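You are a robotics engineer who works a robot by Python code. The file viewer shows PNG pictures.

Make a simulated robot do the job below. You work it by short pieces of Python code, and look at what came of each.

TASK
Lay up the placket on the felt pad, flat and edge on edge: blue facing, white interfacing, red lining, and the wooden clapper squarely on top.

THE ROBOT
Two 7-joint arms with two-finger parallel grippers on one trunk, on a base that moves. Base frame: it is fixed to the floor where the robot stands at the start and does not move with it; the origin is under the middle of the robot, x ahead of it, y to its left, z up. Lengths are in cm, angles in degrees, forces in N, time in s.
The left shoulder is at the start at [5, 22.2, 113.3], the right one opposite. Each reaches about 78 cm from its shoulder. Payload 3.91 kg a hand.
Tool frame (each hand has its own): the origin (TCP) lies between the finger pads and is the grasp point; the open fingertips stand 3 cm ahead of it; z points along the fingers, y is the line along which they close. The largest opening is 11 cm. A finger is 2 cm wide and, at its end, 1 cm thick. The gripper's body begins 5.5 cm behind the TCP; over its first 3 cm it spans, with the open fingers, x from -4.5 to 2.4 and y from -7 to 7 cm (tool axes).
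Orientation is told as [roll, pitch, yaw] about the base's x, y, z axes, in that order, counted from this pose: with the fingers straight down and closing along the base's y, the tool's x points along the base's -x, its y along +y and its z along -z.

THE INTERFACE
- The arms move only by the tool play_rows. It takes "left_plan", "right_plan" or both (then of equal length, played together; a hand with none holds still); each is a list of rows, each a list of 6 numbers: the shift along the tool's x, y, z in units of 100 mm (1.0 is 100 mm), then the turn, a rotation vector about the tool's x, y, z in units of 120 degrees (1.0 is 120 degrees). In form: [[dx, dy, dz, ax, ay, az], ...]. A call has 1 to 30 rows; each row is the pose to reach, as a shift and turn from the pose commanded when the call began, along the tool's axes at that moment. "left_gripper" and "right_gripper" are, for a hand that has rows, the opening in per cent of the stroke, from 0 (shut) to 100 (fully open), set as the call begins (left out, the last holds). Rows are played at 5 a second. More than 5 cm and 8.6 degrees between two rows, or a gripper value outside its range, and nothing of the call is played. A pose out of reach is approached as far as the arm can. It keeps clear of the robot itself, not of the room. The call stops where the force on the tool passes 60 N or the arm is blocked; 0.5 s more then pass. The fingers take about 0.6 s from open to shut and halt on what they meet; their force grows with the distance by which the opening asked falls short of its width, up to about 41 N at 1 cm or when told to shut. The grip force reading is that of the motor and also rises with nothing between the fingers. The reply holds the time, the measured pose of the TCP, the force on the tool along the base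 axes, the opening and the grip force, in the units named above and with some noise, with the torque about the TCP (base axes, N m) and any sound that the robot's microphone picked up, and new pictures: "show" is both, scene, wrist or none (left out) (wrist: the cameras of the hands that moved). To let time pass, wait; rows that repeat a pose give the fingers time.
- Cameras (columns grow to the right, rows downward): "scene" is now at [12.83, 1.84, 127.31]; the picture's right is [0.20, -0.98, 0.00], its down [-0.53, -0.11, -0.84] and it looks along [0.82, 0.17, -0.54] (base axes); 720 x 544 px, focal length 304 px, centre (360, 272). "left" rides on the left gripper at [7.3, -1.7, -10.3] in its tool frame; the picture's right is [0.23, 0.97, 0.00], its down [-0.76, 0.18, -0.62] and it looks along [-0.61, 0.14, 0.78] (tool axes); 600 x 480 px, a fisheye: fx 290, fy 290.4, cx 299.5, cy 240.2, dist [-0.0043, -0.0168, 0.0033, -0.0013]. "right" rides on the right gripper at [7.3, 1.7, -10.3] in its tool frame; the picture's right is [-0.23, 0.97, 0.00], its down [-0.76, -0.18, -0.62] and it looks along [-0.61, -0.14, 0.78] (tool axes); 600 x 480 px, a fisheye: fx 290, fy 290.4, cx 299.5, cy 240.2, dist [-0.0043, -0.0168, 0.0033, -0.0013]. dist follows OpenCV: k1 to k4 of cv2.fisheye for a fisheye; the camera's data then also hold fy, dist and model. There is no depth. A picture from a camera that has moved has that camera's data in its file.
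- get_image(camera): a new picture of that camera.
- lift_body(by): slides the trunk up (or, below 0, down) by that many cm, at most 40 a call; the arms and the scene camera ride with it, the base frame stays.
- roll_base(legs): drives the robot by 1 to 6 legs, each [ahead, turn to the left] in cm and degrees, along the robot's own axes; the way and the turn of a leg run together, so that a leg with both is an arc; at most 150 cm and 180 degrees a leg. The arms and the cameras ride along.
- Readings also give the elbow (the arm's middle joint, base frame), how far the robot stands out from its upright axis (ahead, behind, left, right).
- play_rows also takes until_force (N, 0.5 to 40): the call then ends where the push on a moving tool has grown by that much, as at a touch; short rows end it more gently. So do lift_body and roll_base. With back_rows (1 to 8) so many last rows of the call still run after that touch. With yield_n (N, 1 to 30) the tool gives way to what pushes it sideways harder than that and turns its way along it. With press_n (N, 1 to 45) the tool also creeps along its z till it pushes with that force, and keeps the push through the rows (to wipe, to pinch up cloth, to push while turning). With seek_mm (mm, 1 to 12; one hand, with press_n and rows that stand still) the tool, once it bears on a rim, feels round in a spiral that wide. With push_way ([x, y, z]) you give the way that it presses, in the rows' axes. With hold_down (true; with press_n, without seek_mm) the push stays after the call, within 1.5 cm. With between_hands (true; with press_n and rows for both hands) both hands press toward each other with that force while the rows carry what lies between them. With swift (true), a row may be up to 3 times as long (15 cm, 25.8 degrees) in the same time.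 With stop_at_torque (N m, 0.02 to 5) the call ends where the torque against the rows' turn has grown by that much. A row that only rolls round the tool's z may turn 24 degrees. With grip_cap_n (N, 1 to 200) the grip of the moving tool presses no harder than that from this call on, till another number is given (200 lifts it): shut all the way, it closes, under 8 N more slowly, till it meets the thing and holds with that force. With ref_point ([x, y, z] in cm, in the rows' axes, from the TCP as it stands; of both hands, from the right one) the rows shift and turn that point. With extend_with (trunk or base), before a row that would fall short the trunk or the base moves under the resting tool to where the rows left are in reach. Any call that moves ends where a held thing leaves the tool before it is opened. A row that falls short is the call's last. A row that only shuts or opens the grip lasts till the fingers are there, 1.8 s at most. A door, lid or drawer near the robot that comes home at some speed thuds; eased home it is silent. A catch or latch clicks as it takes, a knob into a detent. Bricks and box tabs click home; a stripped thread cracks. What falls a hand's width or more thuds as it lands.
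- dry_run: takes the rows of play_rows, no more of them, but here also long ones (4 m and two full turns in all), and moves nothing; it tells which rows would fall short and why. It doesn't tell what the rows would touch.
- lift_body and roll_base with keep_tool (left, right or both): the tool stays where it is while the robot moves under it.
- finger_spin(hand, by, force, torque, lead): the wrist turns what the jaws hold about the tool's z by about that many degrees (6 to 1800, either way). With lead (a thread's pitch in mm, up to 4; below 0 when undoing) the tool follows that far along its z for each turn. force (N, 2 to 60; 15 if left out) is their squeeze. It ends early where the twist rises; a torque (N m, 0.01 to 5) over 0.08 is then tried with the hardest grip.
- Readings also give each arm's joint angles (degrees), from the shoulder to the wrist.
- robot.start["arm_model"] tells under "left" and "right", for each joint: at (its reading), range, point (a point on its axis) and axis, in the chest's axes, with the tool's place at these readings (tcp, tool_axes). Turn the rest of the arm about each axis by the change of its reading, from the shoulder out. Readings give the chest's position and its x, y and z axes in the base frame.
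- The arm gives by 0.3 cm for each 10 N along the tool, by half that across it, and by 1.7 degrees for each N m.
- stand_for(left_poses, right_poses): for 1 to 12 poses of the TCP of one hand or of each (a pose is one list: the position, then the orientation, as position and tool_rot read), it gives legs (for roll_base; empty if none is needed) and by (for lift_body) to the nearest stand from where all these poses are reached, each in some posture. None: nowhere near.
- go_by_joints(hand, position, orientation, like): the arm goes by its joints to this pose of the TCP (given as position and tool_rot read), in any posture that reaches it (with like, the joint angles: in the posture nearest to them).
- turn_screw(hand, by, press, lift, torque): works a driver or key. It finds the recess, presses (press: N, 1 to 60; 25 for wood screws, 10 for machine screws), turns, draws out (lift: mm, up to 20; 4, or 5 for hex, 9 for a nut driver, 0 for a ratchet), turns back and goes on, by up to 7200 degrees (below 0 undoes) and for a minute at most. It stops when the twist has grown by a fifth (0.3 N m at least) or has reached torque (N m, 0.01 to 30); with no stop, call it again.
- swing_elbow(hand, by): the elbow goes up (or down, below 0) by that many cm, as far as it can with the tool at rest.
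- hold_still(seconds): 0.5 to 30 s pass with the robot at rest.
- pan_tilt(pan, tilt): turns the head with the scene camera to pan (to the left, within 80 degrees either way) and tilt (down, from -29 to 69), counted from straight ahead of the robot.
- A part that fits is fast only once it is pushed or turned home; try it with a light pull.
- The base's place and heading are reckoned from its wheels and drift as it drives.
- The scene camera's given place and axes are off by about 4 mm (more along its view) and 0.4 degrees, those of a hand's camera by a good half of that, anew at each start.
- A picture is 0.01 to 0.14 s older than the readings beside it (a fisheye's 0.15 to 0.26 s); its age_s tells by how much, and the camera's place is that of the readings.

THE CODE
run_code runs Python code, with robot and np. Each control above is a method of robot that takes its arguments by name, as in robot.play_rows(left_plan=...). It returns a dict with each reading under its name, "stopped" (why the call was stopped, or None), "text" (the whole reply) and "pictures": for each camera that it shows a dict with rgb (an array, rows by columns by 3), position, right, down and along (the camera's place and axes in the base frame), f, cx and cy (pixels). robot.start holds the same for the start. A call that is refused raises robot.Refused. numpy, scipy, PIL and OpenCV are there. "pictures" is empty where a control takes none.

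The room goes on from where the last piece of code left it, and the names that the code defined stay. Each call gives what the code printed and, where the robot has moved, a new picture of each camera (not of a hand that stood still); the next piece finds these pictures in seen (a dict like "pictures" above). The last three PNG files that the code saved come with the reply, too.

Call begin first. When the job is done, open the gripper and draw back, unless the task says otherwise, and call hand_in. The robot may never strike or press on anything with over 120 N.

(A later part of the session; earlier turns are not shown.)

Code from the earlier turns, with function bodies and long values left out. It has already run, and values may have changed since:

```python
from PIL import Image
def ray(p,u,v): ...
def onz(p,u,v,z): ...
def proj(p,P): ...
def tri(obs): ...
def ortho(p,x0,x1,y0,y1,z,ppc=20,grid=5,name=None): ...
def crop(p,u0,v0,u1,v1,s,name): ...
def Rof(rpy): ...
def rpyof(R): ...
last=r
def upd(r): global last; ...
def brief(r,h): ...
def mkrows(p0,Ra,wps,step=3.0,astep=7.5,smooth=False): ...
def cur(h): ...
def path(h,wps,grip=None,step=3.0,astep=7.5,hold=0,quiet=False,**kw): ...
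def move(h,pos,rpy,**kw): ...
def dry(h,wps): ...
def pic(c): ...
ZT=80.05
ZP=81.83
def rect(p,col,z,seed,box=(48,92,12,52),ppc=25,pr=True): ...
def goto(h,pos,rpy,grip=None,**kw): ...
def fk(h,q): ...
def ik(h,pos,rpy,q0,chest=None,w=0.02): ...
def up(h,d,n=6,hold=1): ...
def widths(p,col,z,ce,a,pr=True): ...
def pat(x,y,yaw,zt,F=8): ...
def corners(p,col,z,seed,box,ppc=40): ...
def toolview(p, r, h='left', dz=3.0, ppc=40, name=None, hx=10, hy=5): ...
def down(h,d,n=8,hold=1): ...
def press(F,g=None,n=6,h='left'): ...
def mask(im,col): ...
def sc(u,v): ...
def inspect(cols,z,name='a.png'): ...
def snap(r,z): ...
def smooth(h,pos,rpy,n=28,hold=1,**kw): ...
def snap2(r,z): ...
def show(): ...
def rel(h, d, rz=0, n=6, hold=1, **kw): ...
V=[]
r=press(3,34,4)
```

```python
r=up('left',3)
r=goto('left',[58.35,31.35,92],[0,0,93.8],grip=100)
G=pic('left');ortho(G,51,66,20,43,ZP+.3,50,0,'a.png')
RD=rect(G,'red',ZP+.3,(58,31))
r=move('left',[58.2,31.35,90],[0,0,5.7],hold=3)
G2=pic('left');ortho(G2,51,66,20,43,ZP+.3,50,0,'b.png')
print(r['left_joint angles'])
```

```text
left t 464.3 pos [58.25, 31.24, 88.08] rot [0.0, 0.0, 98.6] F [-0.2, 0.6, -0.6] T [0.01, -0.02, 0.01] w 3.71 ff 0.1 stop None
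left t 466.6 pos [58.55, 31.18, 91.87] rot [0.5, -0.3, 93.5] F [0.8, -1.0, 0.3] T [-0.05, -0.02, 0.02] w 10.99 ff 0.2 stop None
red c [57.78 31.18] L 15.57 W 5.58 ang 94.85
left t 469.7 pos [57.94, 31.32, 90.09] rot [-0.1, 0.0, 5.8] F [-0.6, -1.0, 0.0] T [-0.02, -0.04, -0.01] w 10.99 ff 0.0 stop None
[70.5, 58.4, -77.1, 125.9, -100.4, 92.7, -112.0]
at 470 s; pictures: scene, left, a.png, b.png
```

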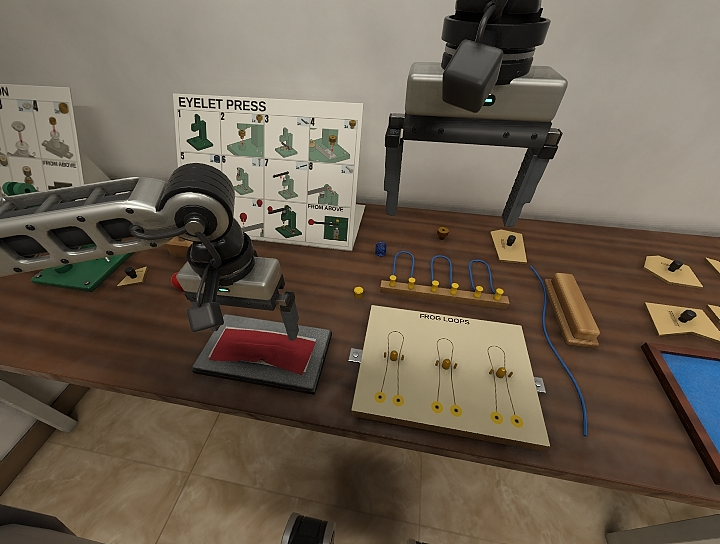

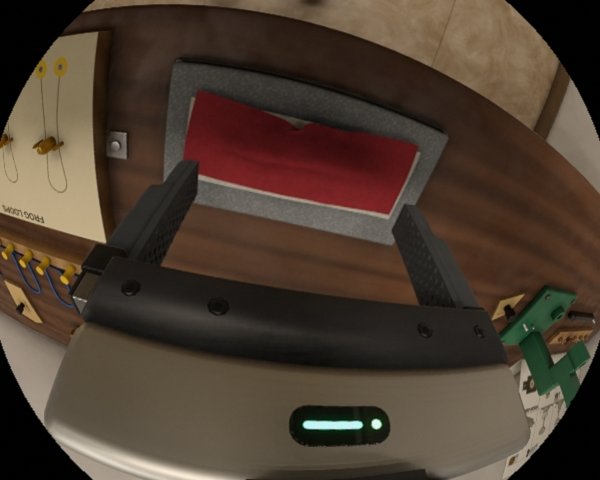

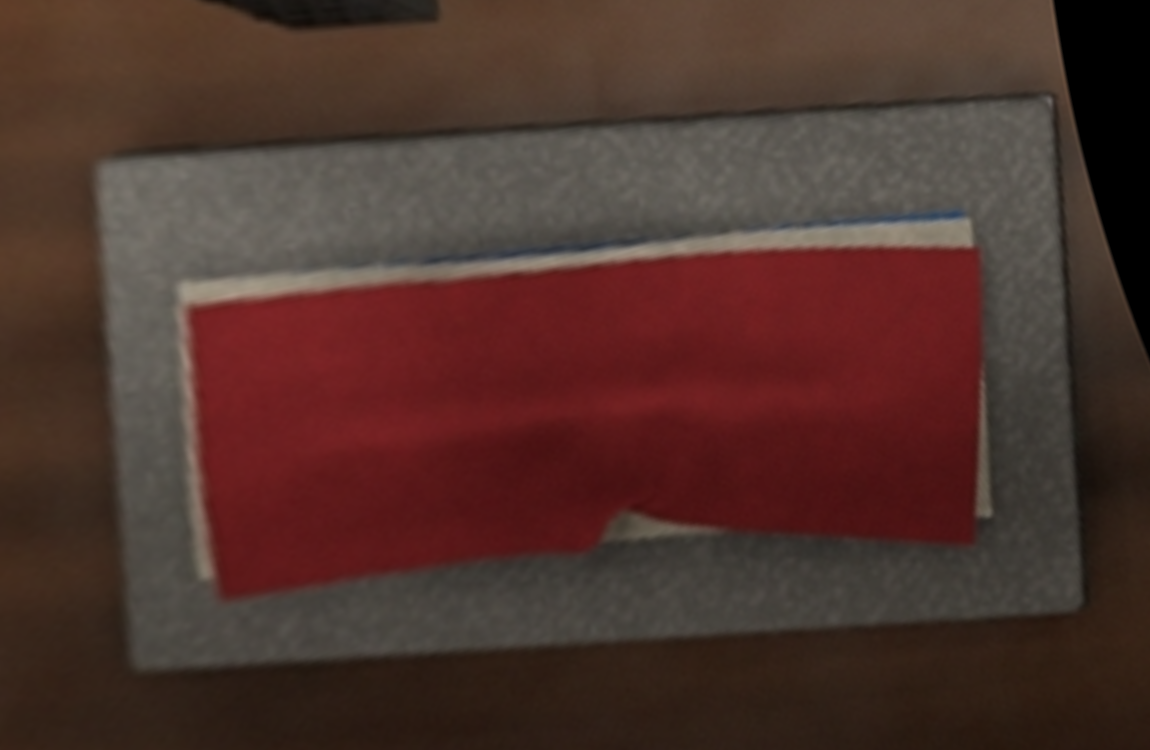

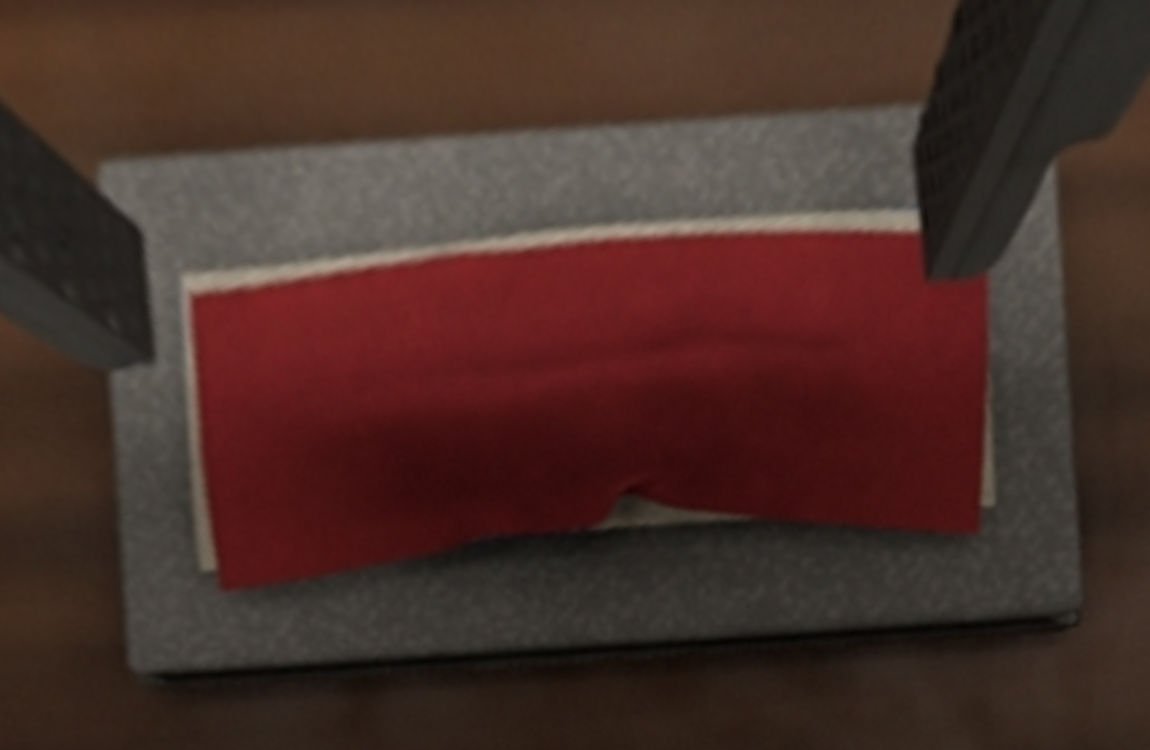

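```python
def snap3(z=82.1):
    V.append(ortho(pic('left'),52,64,20,43,z,45,0))
def show3(): Image.fromarray(np.vstack(V)).save('a.png')
V=[]
r=move('left',[56.25,30.7,87.5],[0,0,5],grip=40,step=1,hold=2)
r=smooth('left',[56.25,30.7,86.2],[0,0,5],n=4)
r=down('left',r['left_position'][2]-85.35,n=5)
r=press(3,n=8);snap3()
r=press(3,45,4);snap3()
r=press(3,50,4);snap3()
show3()
```

```text
left t 471.0 pos [56.25, 30.77, 87.42] rot [-0.1, 0.0, 5.2] F [0.1, -0.3, -0.6] T [0.01, 0.03, 0.02] w 4.36 ff 0.0 stop None
left t 472.2 pos [56.41, 30.8, 86.08] rot [-0.1, 0.0, 4.8] F [0.3, -0.2, 0.0] T [0.0, -0.01, -0.02] w 4.36 ff 0.0 stop None
left t 473.5 pos [56.27, 30.78, 85.44] rot [-0.1, 0.0, 4.8] F [0.8, -0.3, -0.4] T [-0.03, -0.01, 0.0] w 4.36 ff 0.1 stop None
left t 475.3 pos [56.3, 30.8, 85.1] rot [-0.1, 0.0, 4.8] F [-0.2, 0.6, 3.4] T [0.0, -0.02, -0.02] w 4.36 ff 0.1 stop None
left t 476.5 pos [56.3, 30.78, 85.1] rot [-0.1, 0.0, 4.8] F [-0.4, 0.9, 2.9] T [0.02, 0.02, -0.02] w 4.97 ff 0.0 stop None
left t 482.3 pos [56.3, 30.77, 85.1] rot [0.0, -0.1, 4.8] F [-0.1, 0.3, 3.0] T [0.04, 0.03, -0.01] w 5.5 ff 0.1 stop None
at 482 s; pictures: scene, left, a.png
```

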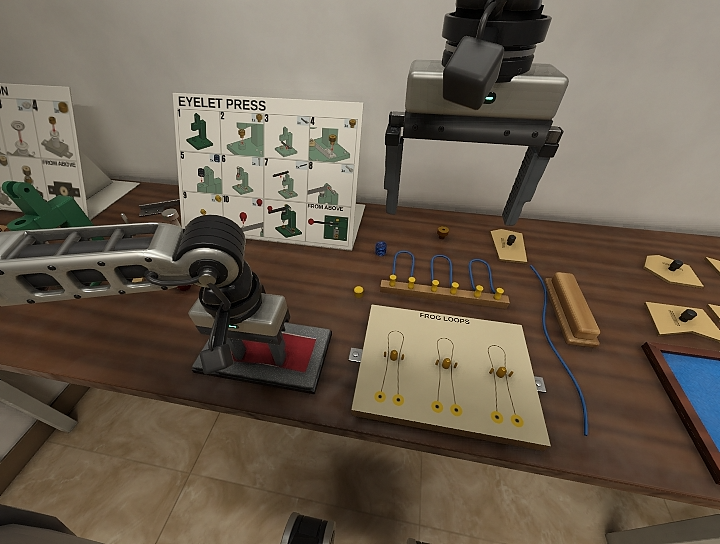

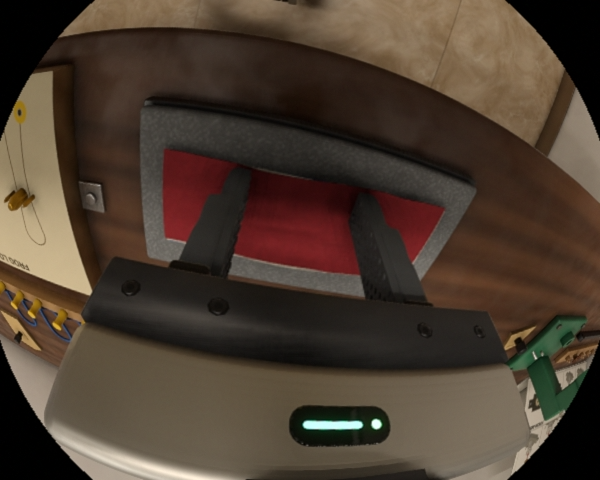

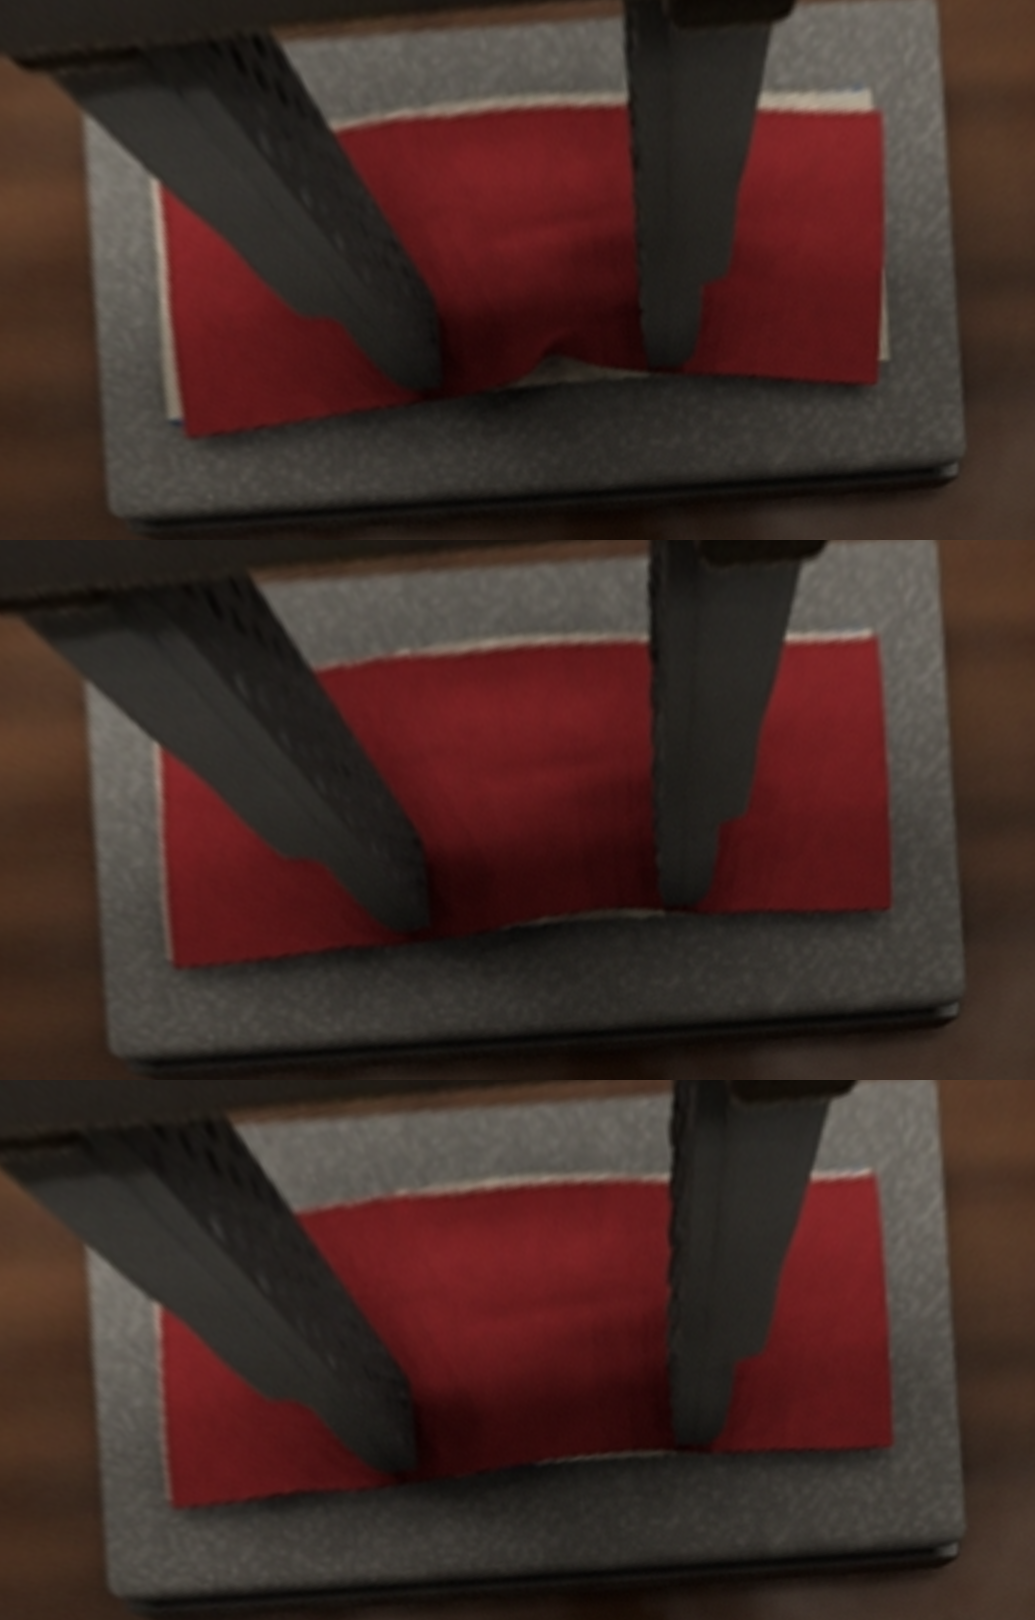

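```python
r=up('left',3)
r=move('left',[59.5,31.35,91],[0,0,5.7],grip=100,hold=3)
G2=pic('left');ortho(G2,51,66,20,43,ZP+.3,50,0,'b.png')
r=move('left',[58.35,31.35,92],[0,0,93.8],hold=3)
G=pic('left');ortho(G,51,66,20,43,ZP+.3,50,0,'a.png')
RD=rect(G,'red',ZP+.3,(58,31));widths(G,'red',ZP+.3,RD[0],RD[3]);
```

```text
left t 484.0 pos [56.32, 30.71, 87.98] rot [-0.1, 0.0, 4.8] F [0.3, -0.4, 0.4] T [-0.01, -0.03, 0.03] w 5.57 ff 0.1 stop None
left t 485.1 pos [59.49, 31.31, 91.01] rot [-0.1, -0.1, 5.8] F [0.0, -1.0, 0.2] T [0.01, 0.03, 0.0] w 11.0 ff 0.2 stop None
left t 488.2 pos [58.44, 31.44, 92.07] rot [-0.1, -0.5, 93.8] F [-0.6, 0.2, 0.2] T [-0.02, 0.03, -0.01] w 11.0 ff 0.0 stop None
red c [57.96 31.15] L 15.91 W 5.67 ang 94.79
 s [-7.  -5.3 -3.5 -1.8 -0.   1.7  3.5  5.2  7. ] 
 near [-3.05 -2.93 -2.78 -2.69 -2.79 -2.85 -2.87 -2.88 -2.93] 
 far [2.83 2.88 2.9  2.87 2.79 2.81 2.84 2.88 2.9 ] 
 w [5.88 5.81 5.68 5.56 5.58 5.66 5.71 5.76 5.83]
at 488 s; pictures: scene, left, b.png, a.png
```

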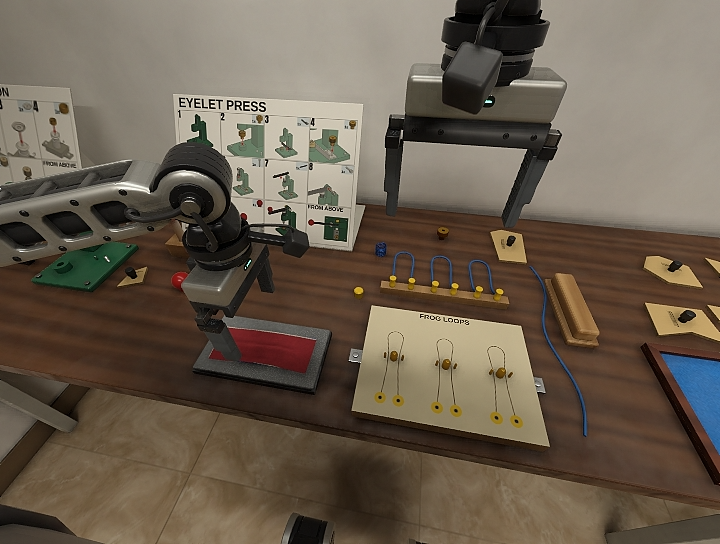

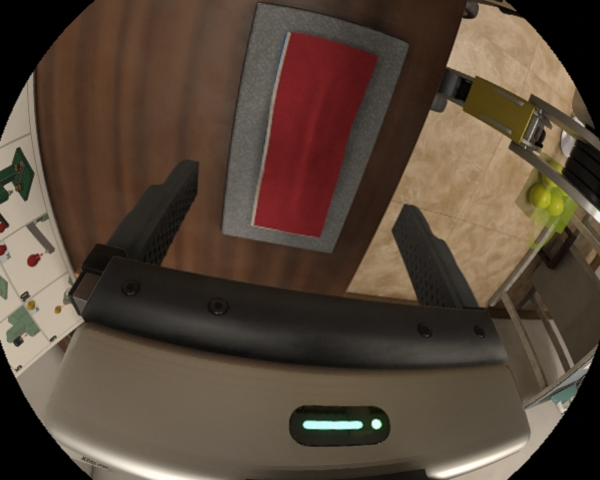

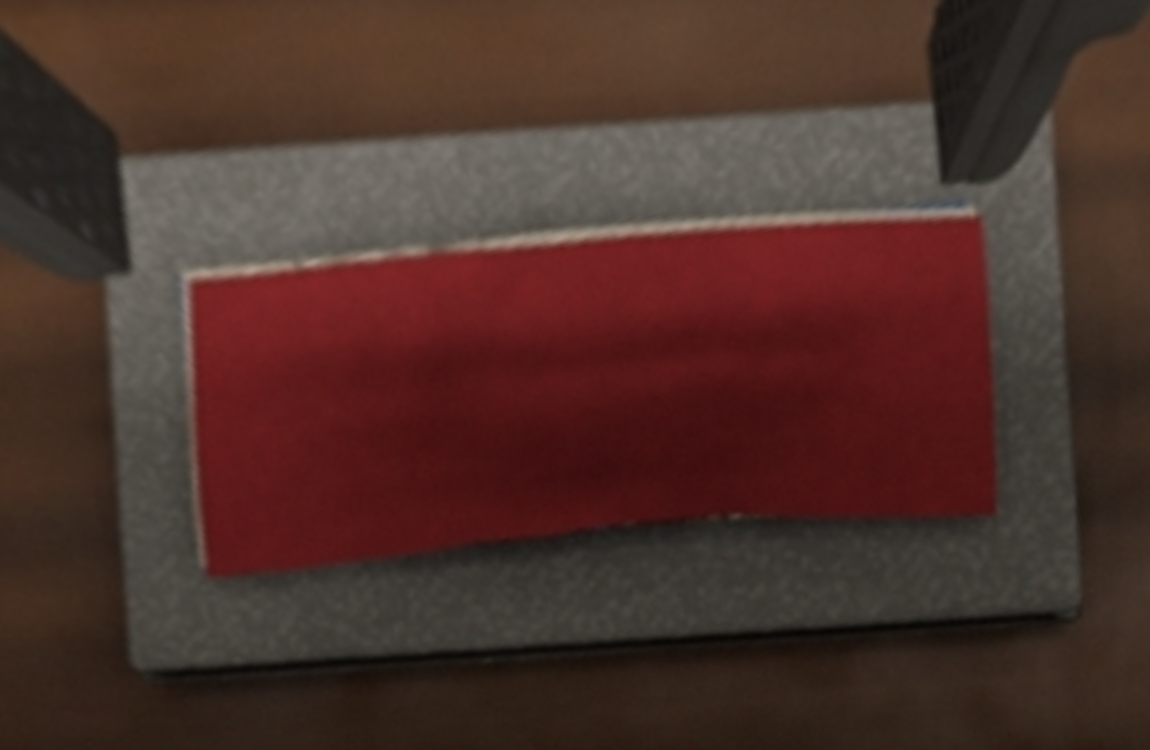

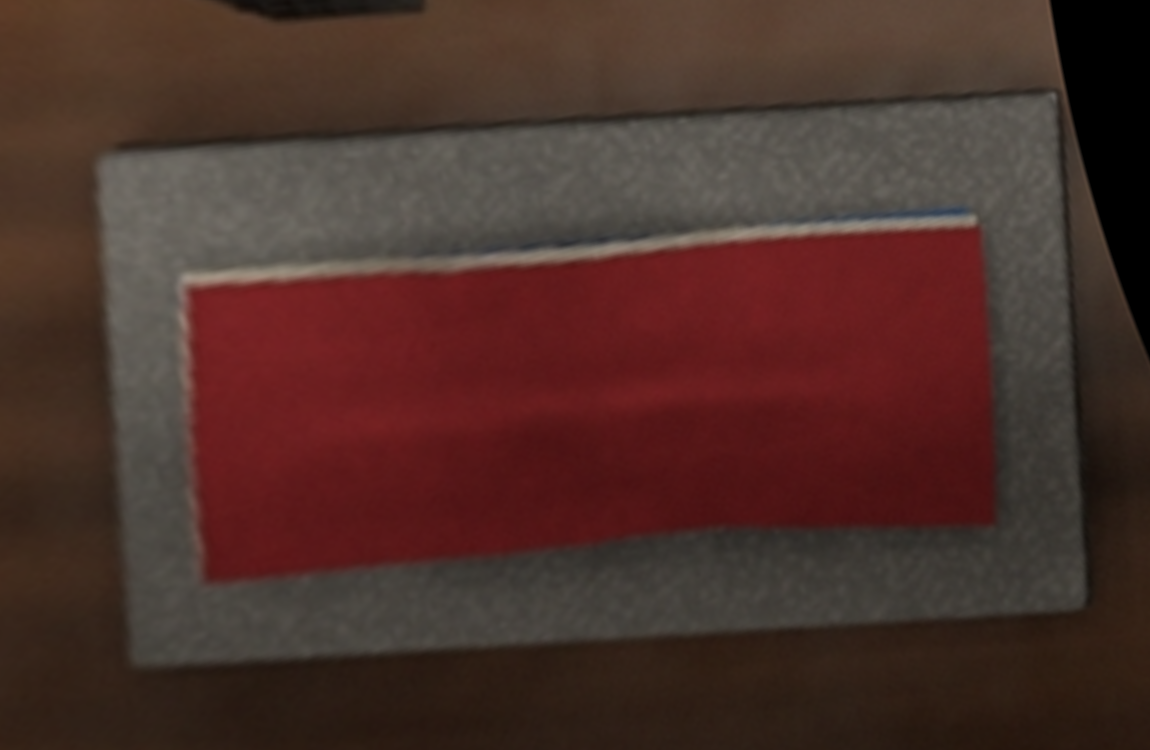

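```python
def pat2(x,y,yaw,zt=85.1,F=9):
    move('left',[x,y,zt+1.7],[0,0,yaw],grip=0,hold=2,quiet=True,step=1.5)
    rows=[[0,0,(last['left_position'][2]-zt-0.4)/10*(1-(1-i/4)**1.5),0,0,0] for i in range(1,5)]
    upd(robot.play_rows(left_plan=rows))
    r=upd(robot.play_rows(left_plan=[[0]*6]*8,press_n=F)); brief(r,'left')
    rows=[[0,0,-0.2*(i/5)**1.5,0,0,0] for i in range(1,6)]
    upd(robot.play_rows(left_plan=rows))
a=np.radians(95);u=np.array([np.cos(a),np.sin(a)]);v=np.array([-u[1],u[0]]);c=np.array([58.15,31.2])
r=move('left',[58.1,31.2,87.5],[0,0,95],grip=0,hold=3)
for s,t in [(-1.6,1.9),(0.7,1.9),(0,0),(-2.2,0),(2.2,0),(-4.3,0),(4.3,0),(-0.8,-1.8),(1.6,-1.8)]:
    q=c+s*u+t*v; pat2(q[0],q[1],95)
r=move('left',[58.35,31.35,92],[0,0,93.8],grip=100,hold=4)
G=pic('left');ortho(G,51,66,20,43,ZP+.3,50,0,'a.png')
RD=rect(G,'red',ZP+.3,(58,31));widths(G,'red',ZP+.3,RD[0],RD[3]);
r=move('left',[59.5,31.35,91],[0,0,5.7],hold=3)
G2=pic('left');ortho(G2,51,66,20,43,ZP+.3,50,0,'b.png');
```

```text
left t 489.3 pos [57.81, 31.38, 87.51] rot [0.1, 0.2, 95.0] F [-0.6, 0.0, -0.3] T [-0.05, -0.03, 0.02] w 0.0 ff 30.8 stop None
left t 493.1 pos [56.55, 29.25, 85.0] rot [0.0, 0.2, 95.0] F [-1.0, 0.9, 8.8] T [0.02, 0.05, -0.02] w 0.0 ff 30.5 stop None
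left t 498.3 pos [56.33, 31.58, 84.99] rot [-0.1, -0.3, 95.1] F [-2.1, 1.1, 11.1] T [0.0, 0.02, 0.0] w 0.0 ff 30.5 stop None
left t 503.4 pos [58.24, 31.13, 85.03] rot [-0.1, 0.1, 95.0] F [-2.9, 2.1, 9.3] T [0.05, 0.06, -0.02] w 0.0 ff 30.6 stop None
left t 508.6 pos [58.25, 29.0, 85.01] rot [-0.1, 0.1, 95.0] F [0.0, 0.9, 6.7] T [0.05, 0.05, -0.02] w 0.0 ff 30.4 stop None
left t 514.0 pos [58.11, 33.3, 85.05] rot [-0.2, 0.1, 95.0] F [-1.9, 1.3, 9.8] T [0.01, 0.02, 0.01] w 0.0 ff 30.6 stop None
left t 519.8 pos [58.48, 26.82, 85.15] rot [0.2, 0.2, 94.8] F [-1.0, 2.3, 10.9] T [0.05, 0.08, 0.01] w 0.0 ff 30.6 stop None
left t 525.8 pos [57.62, 35.61, 84.99] rot [-0.2, -0.3, 95.0] F [-1.6, 1.3, 8.0] T [0.03, 0.03, 0.01] w 0.0 ff 30.9 stop None
left t 531.5 pos [60.16, 30.47, 84.89] rot [0.2, -0.3, 94.9] F [-1.5, 0.7, 8.9] T [0.03, 0.09, 0.01] w 0.0 ff 30.8 stop None
left t 536.7 pos [59.84, 32.86, 85.11] rot [-0.3, 0.2, 95.0] F [-1.6, 1.5, 10.1] T [0.04, 0.03, 0.03] w 0.0 ff 30.5 stop None
left t 539.3 pos [58.61, 31.35, 92.02] rot [0.0, -0.1, 94.0] F [1.0, 0.4, -0.4] T [0.01, -0.02, -0.02] w 10.99 ff 0.1 stop None
red c [58.   31.17] L 15.85 W 5.74 ang 95.02
 s [-7.  -5.3 -3.5 -1.8 -0.   1.7  3.5  5.2  7. ] 
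 near [-3.04 -2.94 -2.86 -2.81 -2.85 -2.9  -2.9  -2.87 -2.94] 
 far [2.85 2.92 2.95 2.93 2.86 2.86 2.89 2.89 2.9 ] 
 w [5.89 5.86 5.81 5.74 5.71 5.76 5.79 5.76 5.84]
left t 542.4 pos [59.32, 31.25, 91.07] rot [0.1, 0.3, 5.7] F [-0.5, -0.1, 0.2] T [-0.04, 0.02, -0.01] w 10.99 ff 0.1 stop None
at 542 s; pictures: scene, left, a.png, b.png
```

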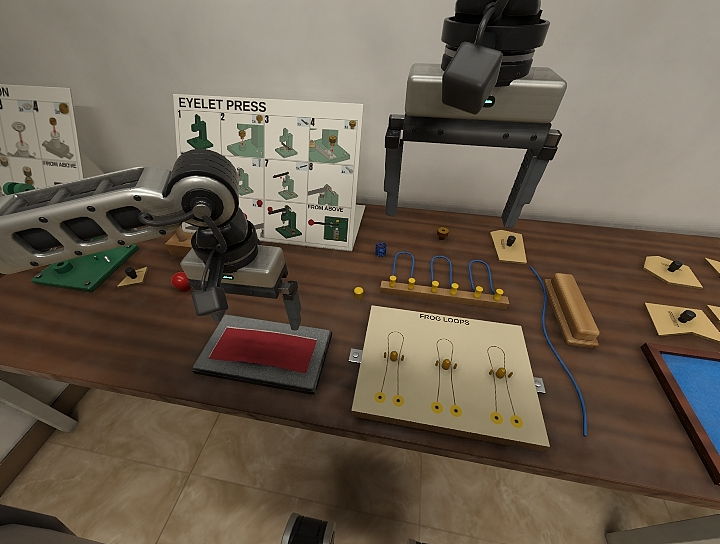

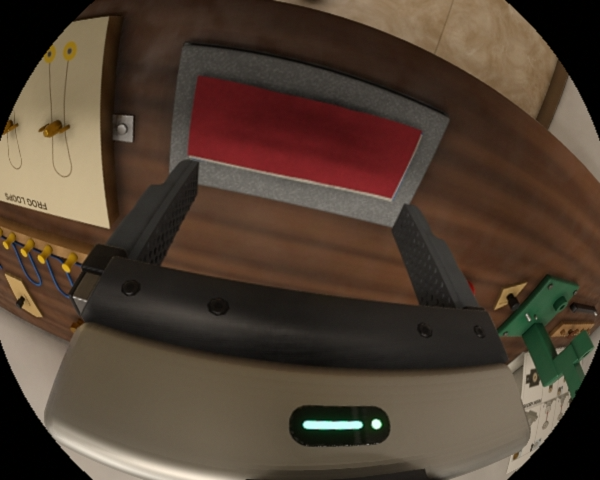

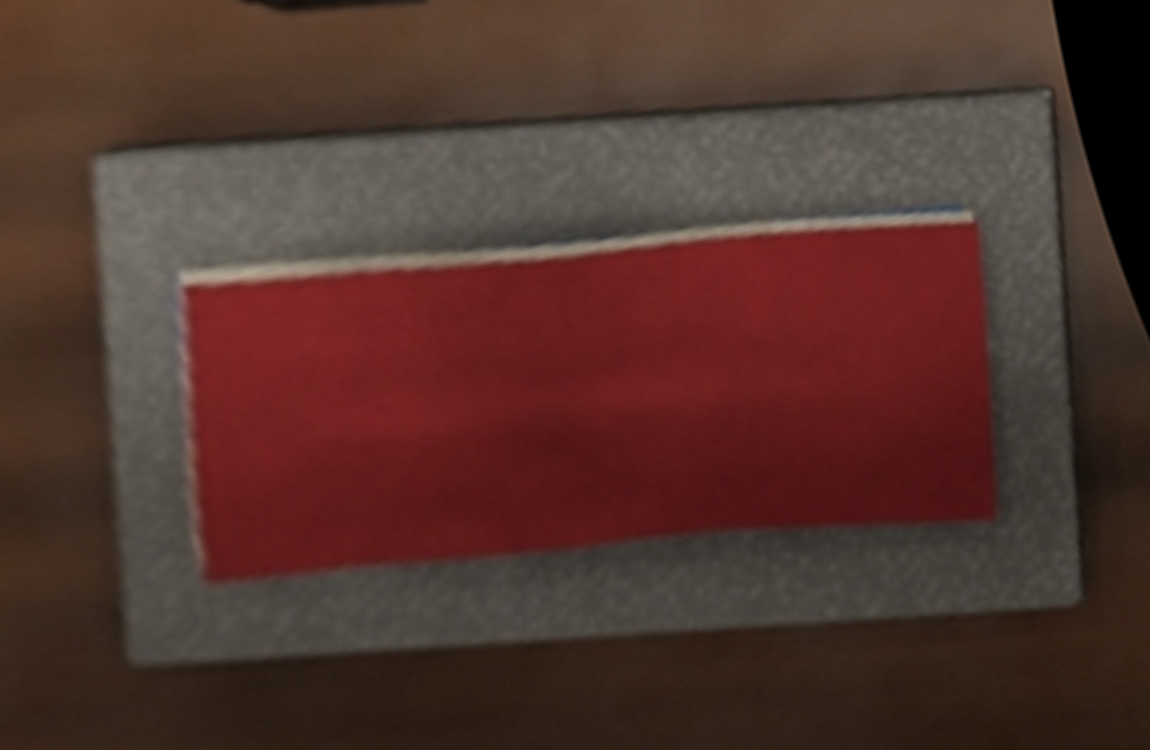

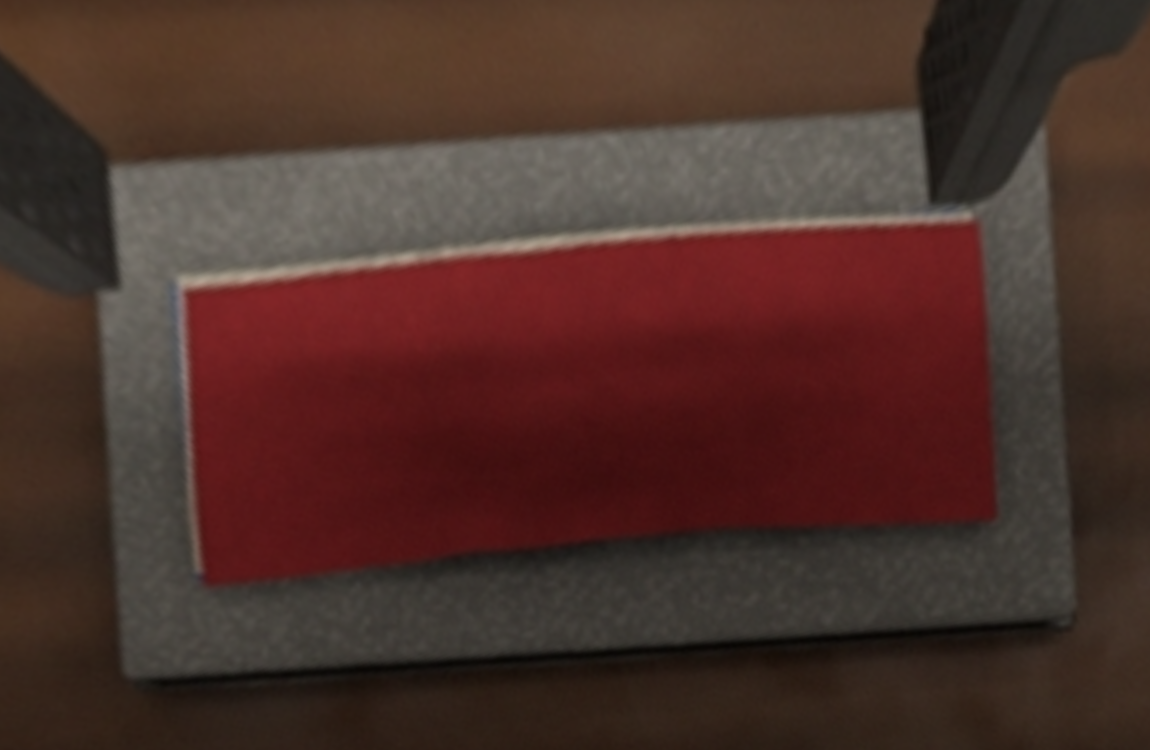

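```python
V=[]
r=move('left',[57.6,31.2,87.5],[0,0,5],grip=85,step=1,hold=2)
r=smooth('left',[57.6,31.2,86.2],[0,0,5],n=4)
r=down('left',r['left_position'][2]-85.4,n=5)
r=press(2.5,n=8);snap3()
r=rel('left',[-0.25,0.13,0],n=4,hold=2,press_n=2.5);snap3()
show3()
```

```text
left t 543.7 pos [57.63, 31.26, 87.35] rot [0.0, 0.1, 5.0] F [-0.8, -0.1, -0.4] T [-0.01, -0.01, 0.01] w 9.37 ff 0.0 stop None
left t 544.8 pos [57.63, 31.33, 86.33] rot [-0.5, -0.4, 5.2] F [0.4, -0.2, 0.6] T [0.04, 0.03, 0.02] w 9.37 ff 0.1 stop None
left t 546.1 pos [57.65, 31.22, 85.19] rot [-0.5, -0.4, 5.2] F [-0.4, 0.6, -0.4] T [0.03, -0.03, 0.0] w 9.37 ff 0.1 stop None
left t 548.1 pos [57.69, 31.23, 85.08] rot [-0.3, -0.6, 5.2] F [-1.4, 0.8, 1.4] T [0.09, -0.02, 0.03] w 9.37 ff 0.2 stop None
left t 549.5 pos [57.91, 31.35, 85.09] rot [-0.3, -0.5, 5.2] F [-1.9, -1.0, 2.8] T [0.06, 0.08, 0.02] w 9.39 ff 0.1 stop None
at 550 s; pictures: scene, left, a.png
```

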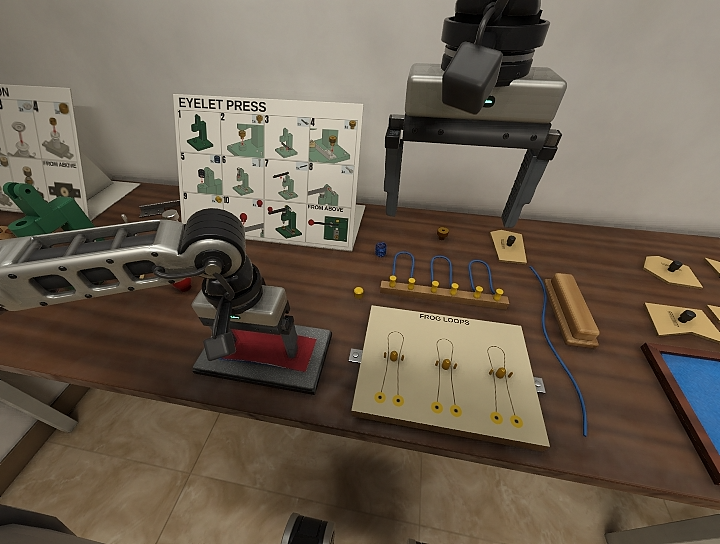

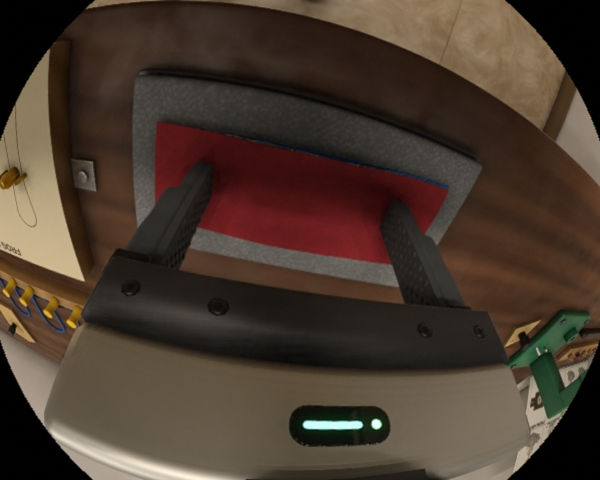

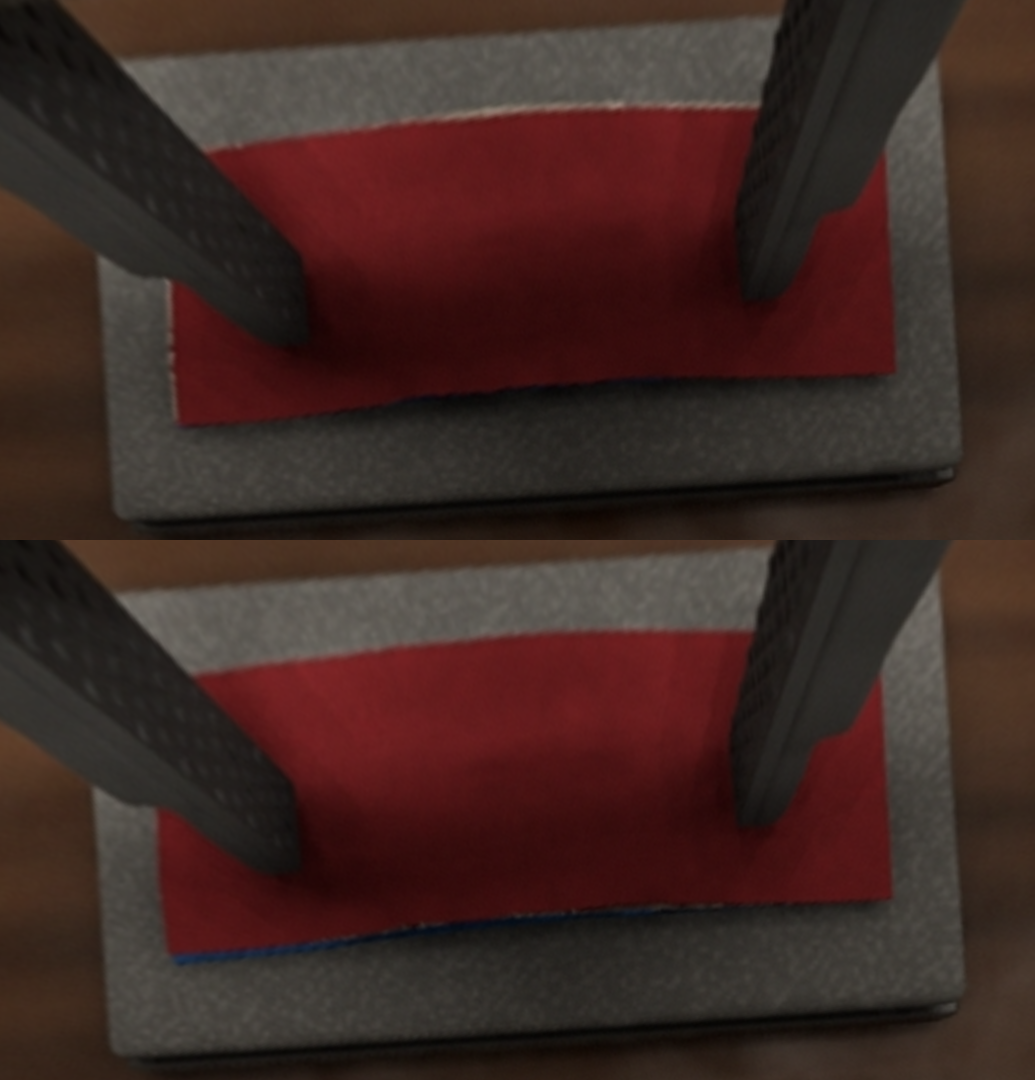

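```python
r=up('left',3)
r=move('left',[61,31.35,91],[0,0,5.7],grip=100,hold=3)
G2=pic('left');ortho(G2,51,66,20,43,ZP+.25,50,0,'b.png')
r=move('left',[58.35,33,92],[0,0,93.8],hold=3)
G=pic('left');ortho(G,51,66,20,43,ZP+.25,50,0,'a.png')
RD=rect(G,'red',ZP+.25,(58,31));widths(G,'red',ZP+.25,RD[0],RD[3]);
```

```text
left t 551.2 pos [57.86, 31.41, 88.16] rot [-0.5, -0.4, 5.2] F [0.0, -0.1, -0.1] T [0.05, 0.0, 0.0] w 9.39 ff 0.1 stop None
left t 552.3 pos [61.2, 31.43, 90.77] rot [0.0, 0.2, 5.3] F [0.5, 1.2, -0.6] T [-0.01, -0.01, -0.01] w 10.99 ff 0.1 stop None
left t 555.4 pos [58.35, 32.98, 92.27] rot [-0.3, -0.4, 94.1] F [0.5, 0.3, -0.2] T [0.0, 0.01, 0.0] w 10.99 ff 0.0 stop None
red c [58.08 31.34] L 16.03 W 5.82 ang 94.26
 s [-7.  -5.3 -3.5 -1.8 -0.   1.7  3.5  5.2  7. ] 
 near [-3.03 -2.97 -2.92 -2.86 -2.93 -2.95 -2.92 -2.92 -2.94] 
 far [2.91 2.96 2.99 2.94 2.87 2.88 2.91 2.94 2.94] 
 w [5.94 5.93 5.91 5.8  5.8  5.83 5.83 5.86 5.88]
at 555 s; pictures: scene, left, b.png, a.png
```

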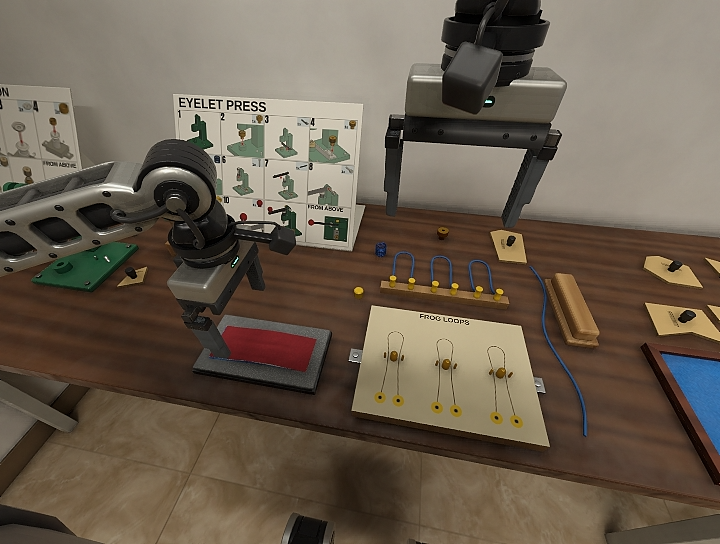

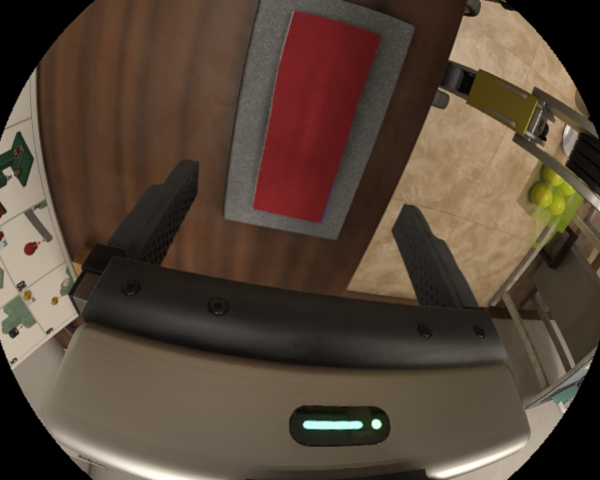

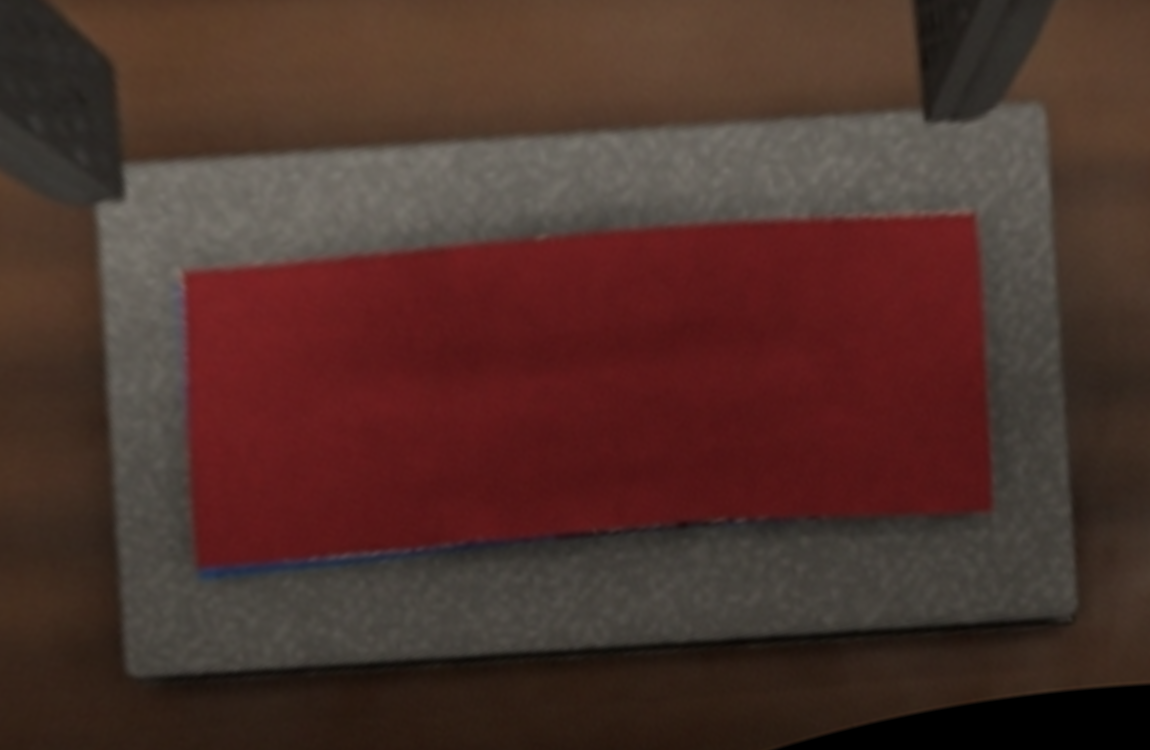

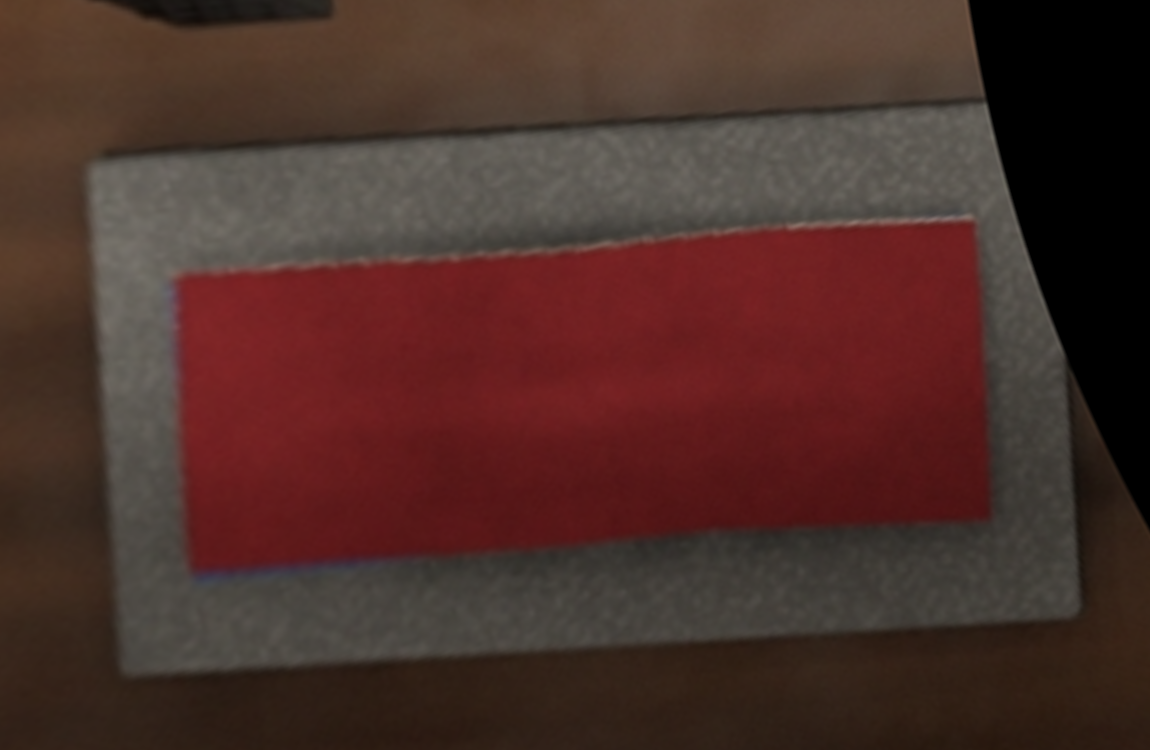

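```python
Gfin=G
r=path('left',[([57,38,98],[0,0,80]),([52,58,103],[0,0,5])],hold=1)
print(r['left_elbow'],r['left_joint angles'])
dry('right',[([76,-18,100],[0,0,4]),([80,-18,85],[0,0,4]),([80,-18,98],[0,0,4]),([62,10,98],[0,0,60]),([58.1,31.3,95],[0,0,94.5]),([58.1,31.3,86],[0,0,94.5])])
r=move('right',[76,-17,99],[0,0,4],hold=3)
print(r['right_joint angles'],r['right_elbow'])
K=pic('right');ortho(K,65,95,-32,-4,ZT+1,36,5,'a.png');
```

```text
left t 558.6 pos [51.72, 57.91, 102.8] rot [0.1, 0.3, 4.7] F [-1.3, 0.0, -0.4] T [0.01, -0.01, 0.03] w 10.99 ff 0.0 stop None
[23.74, 60.26, 115.4] [67.6, 99.0, -53.7, 109.0, -82.1, 102.4, -167.0]
right hand would fall short: row 10, 11 (row 10: joint 7 at its end (1 is at the shoulder); short by 5.0 cm and 8.0 degrees; no clear posture reaches the last pose from here; it does with the tool turned by [10.0, 11.0, 0.0] degrees about the base axes; with extend_with the robot looks for a place from which the rows are in reach)
right t 561.2 pos [75.76, -17.12, 99.09] rot [0.0, 0.0, 3.8] F [-0.3, 0.2, -0.5] T [-0.02, 0.0, 0.01] w 11.01 ff 0.1 stop None
[99.0, 50.6, -93.9, 87.1, -84.5, 93.3, -143.5] [52.89, -34.16, 116.24]
at 561 s; pictures: scene, right, left, a.png
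```

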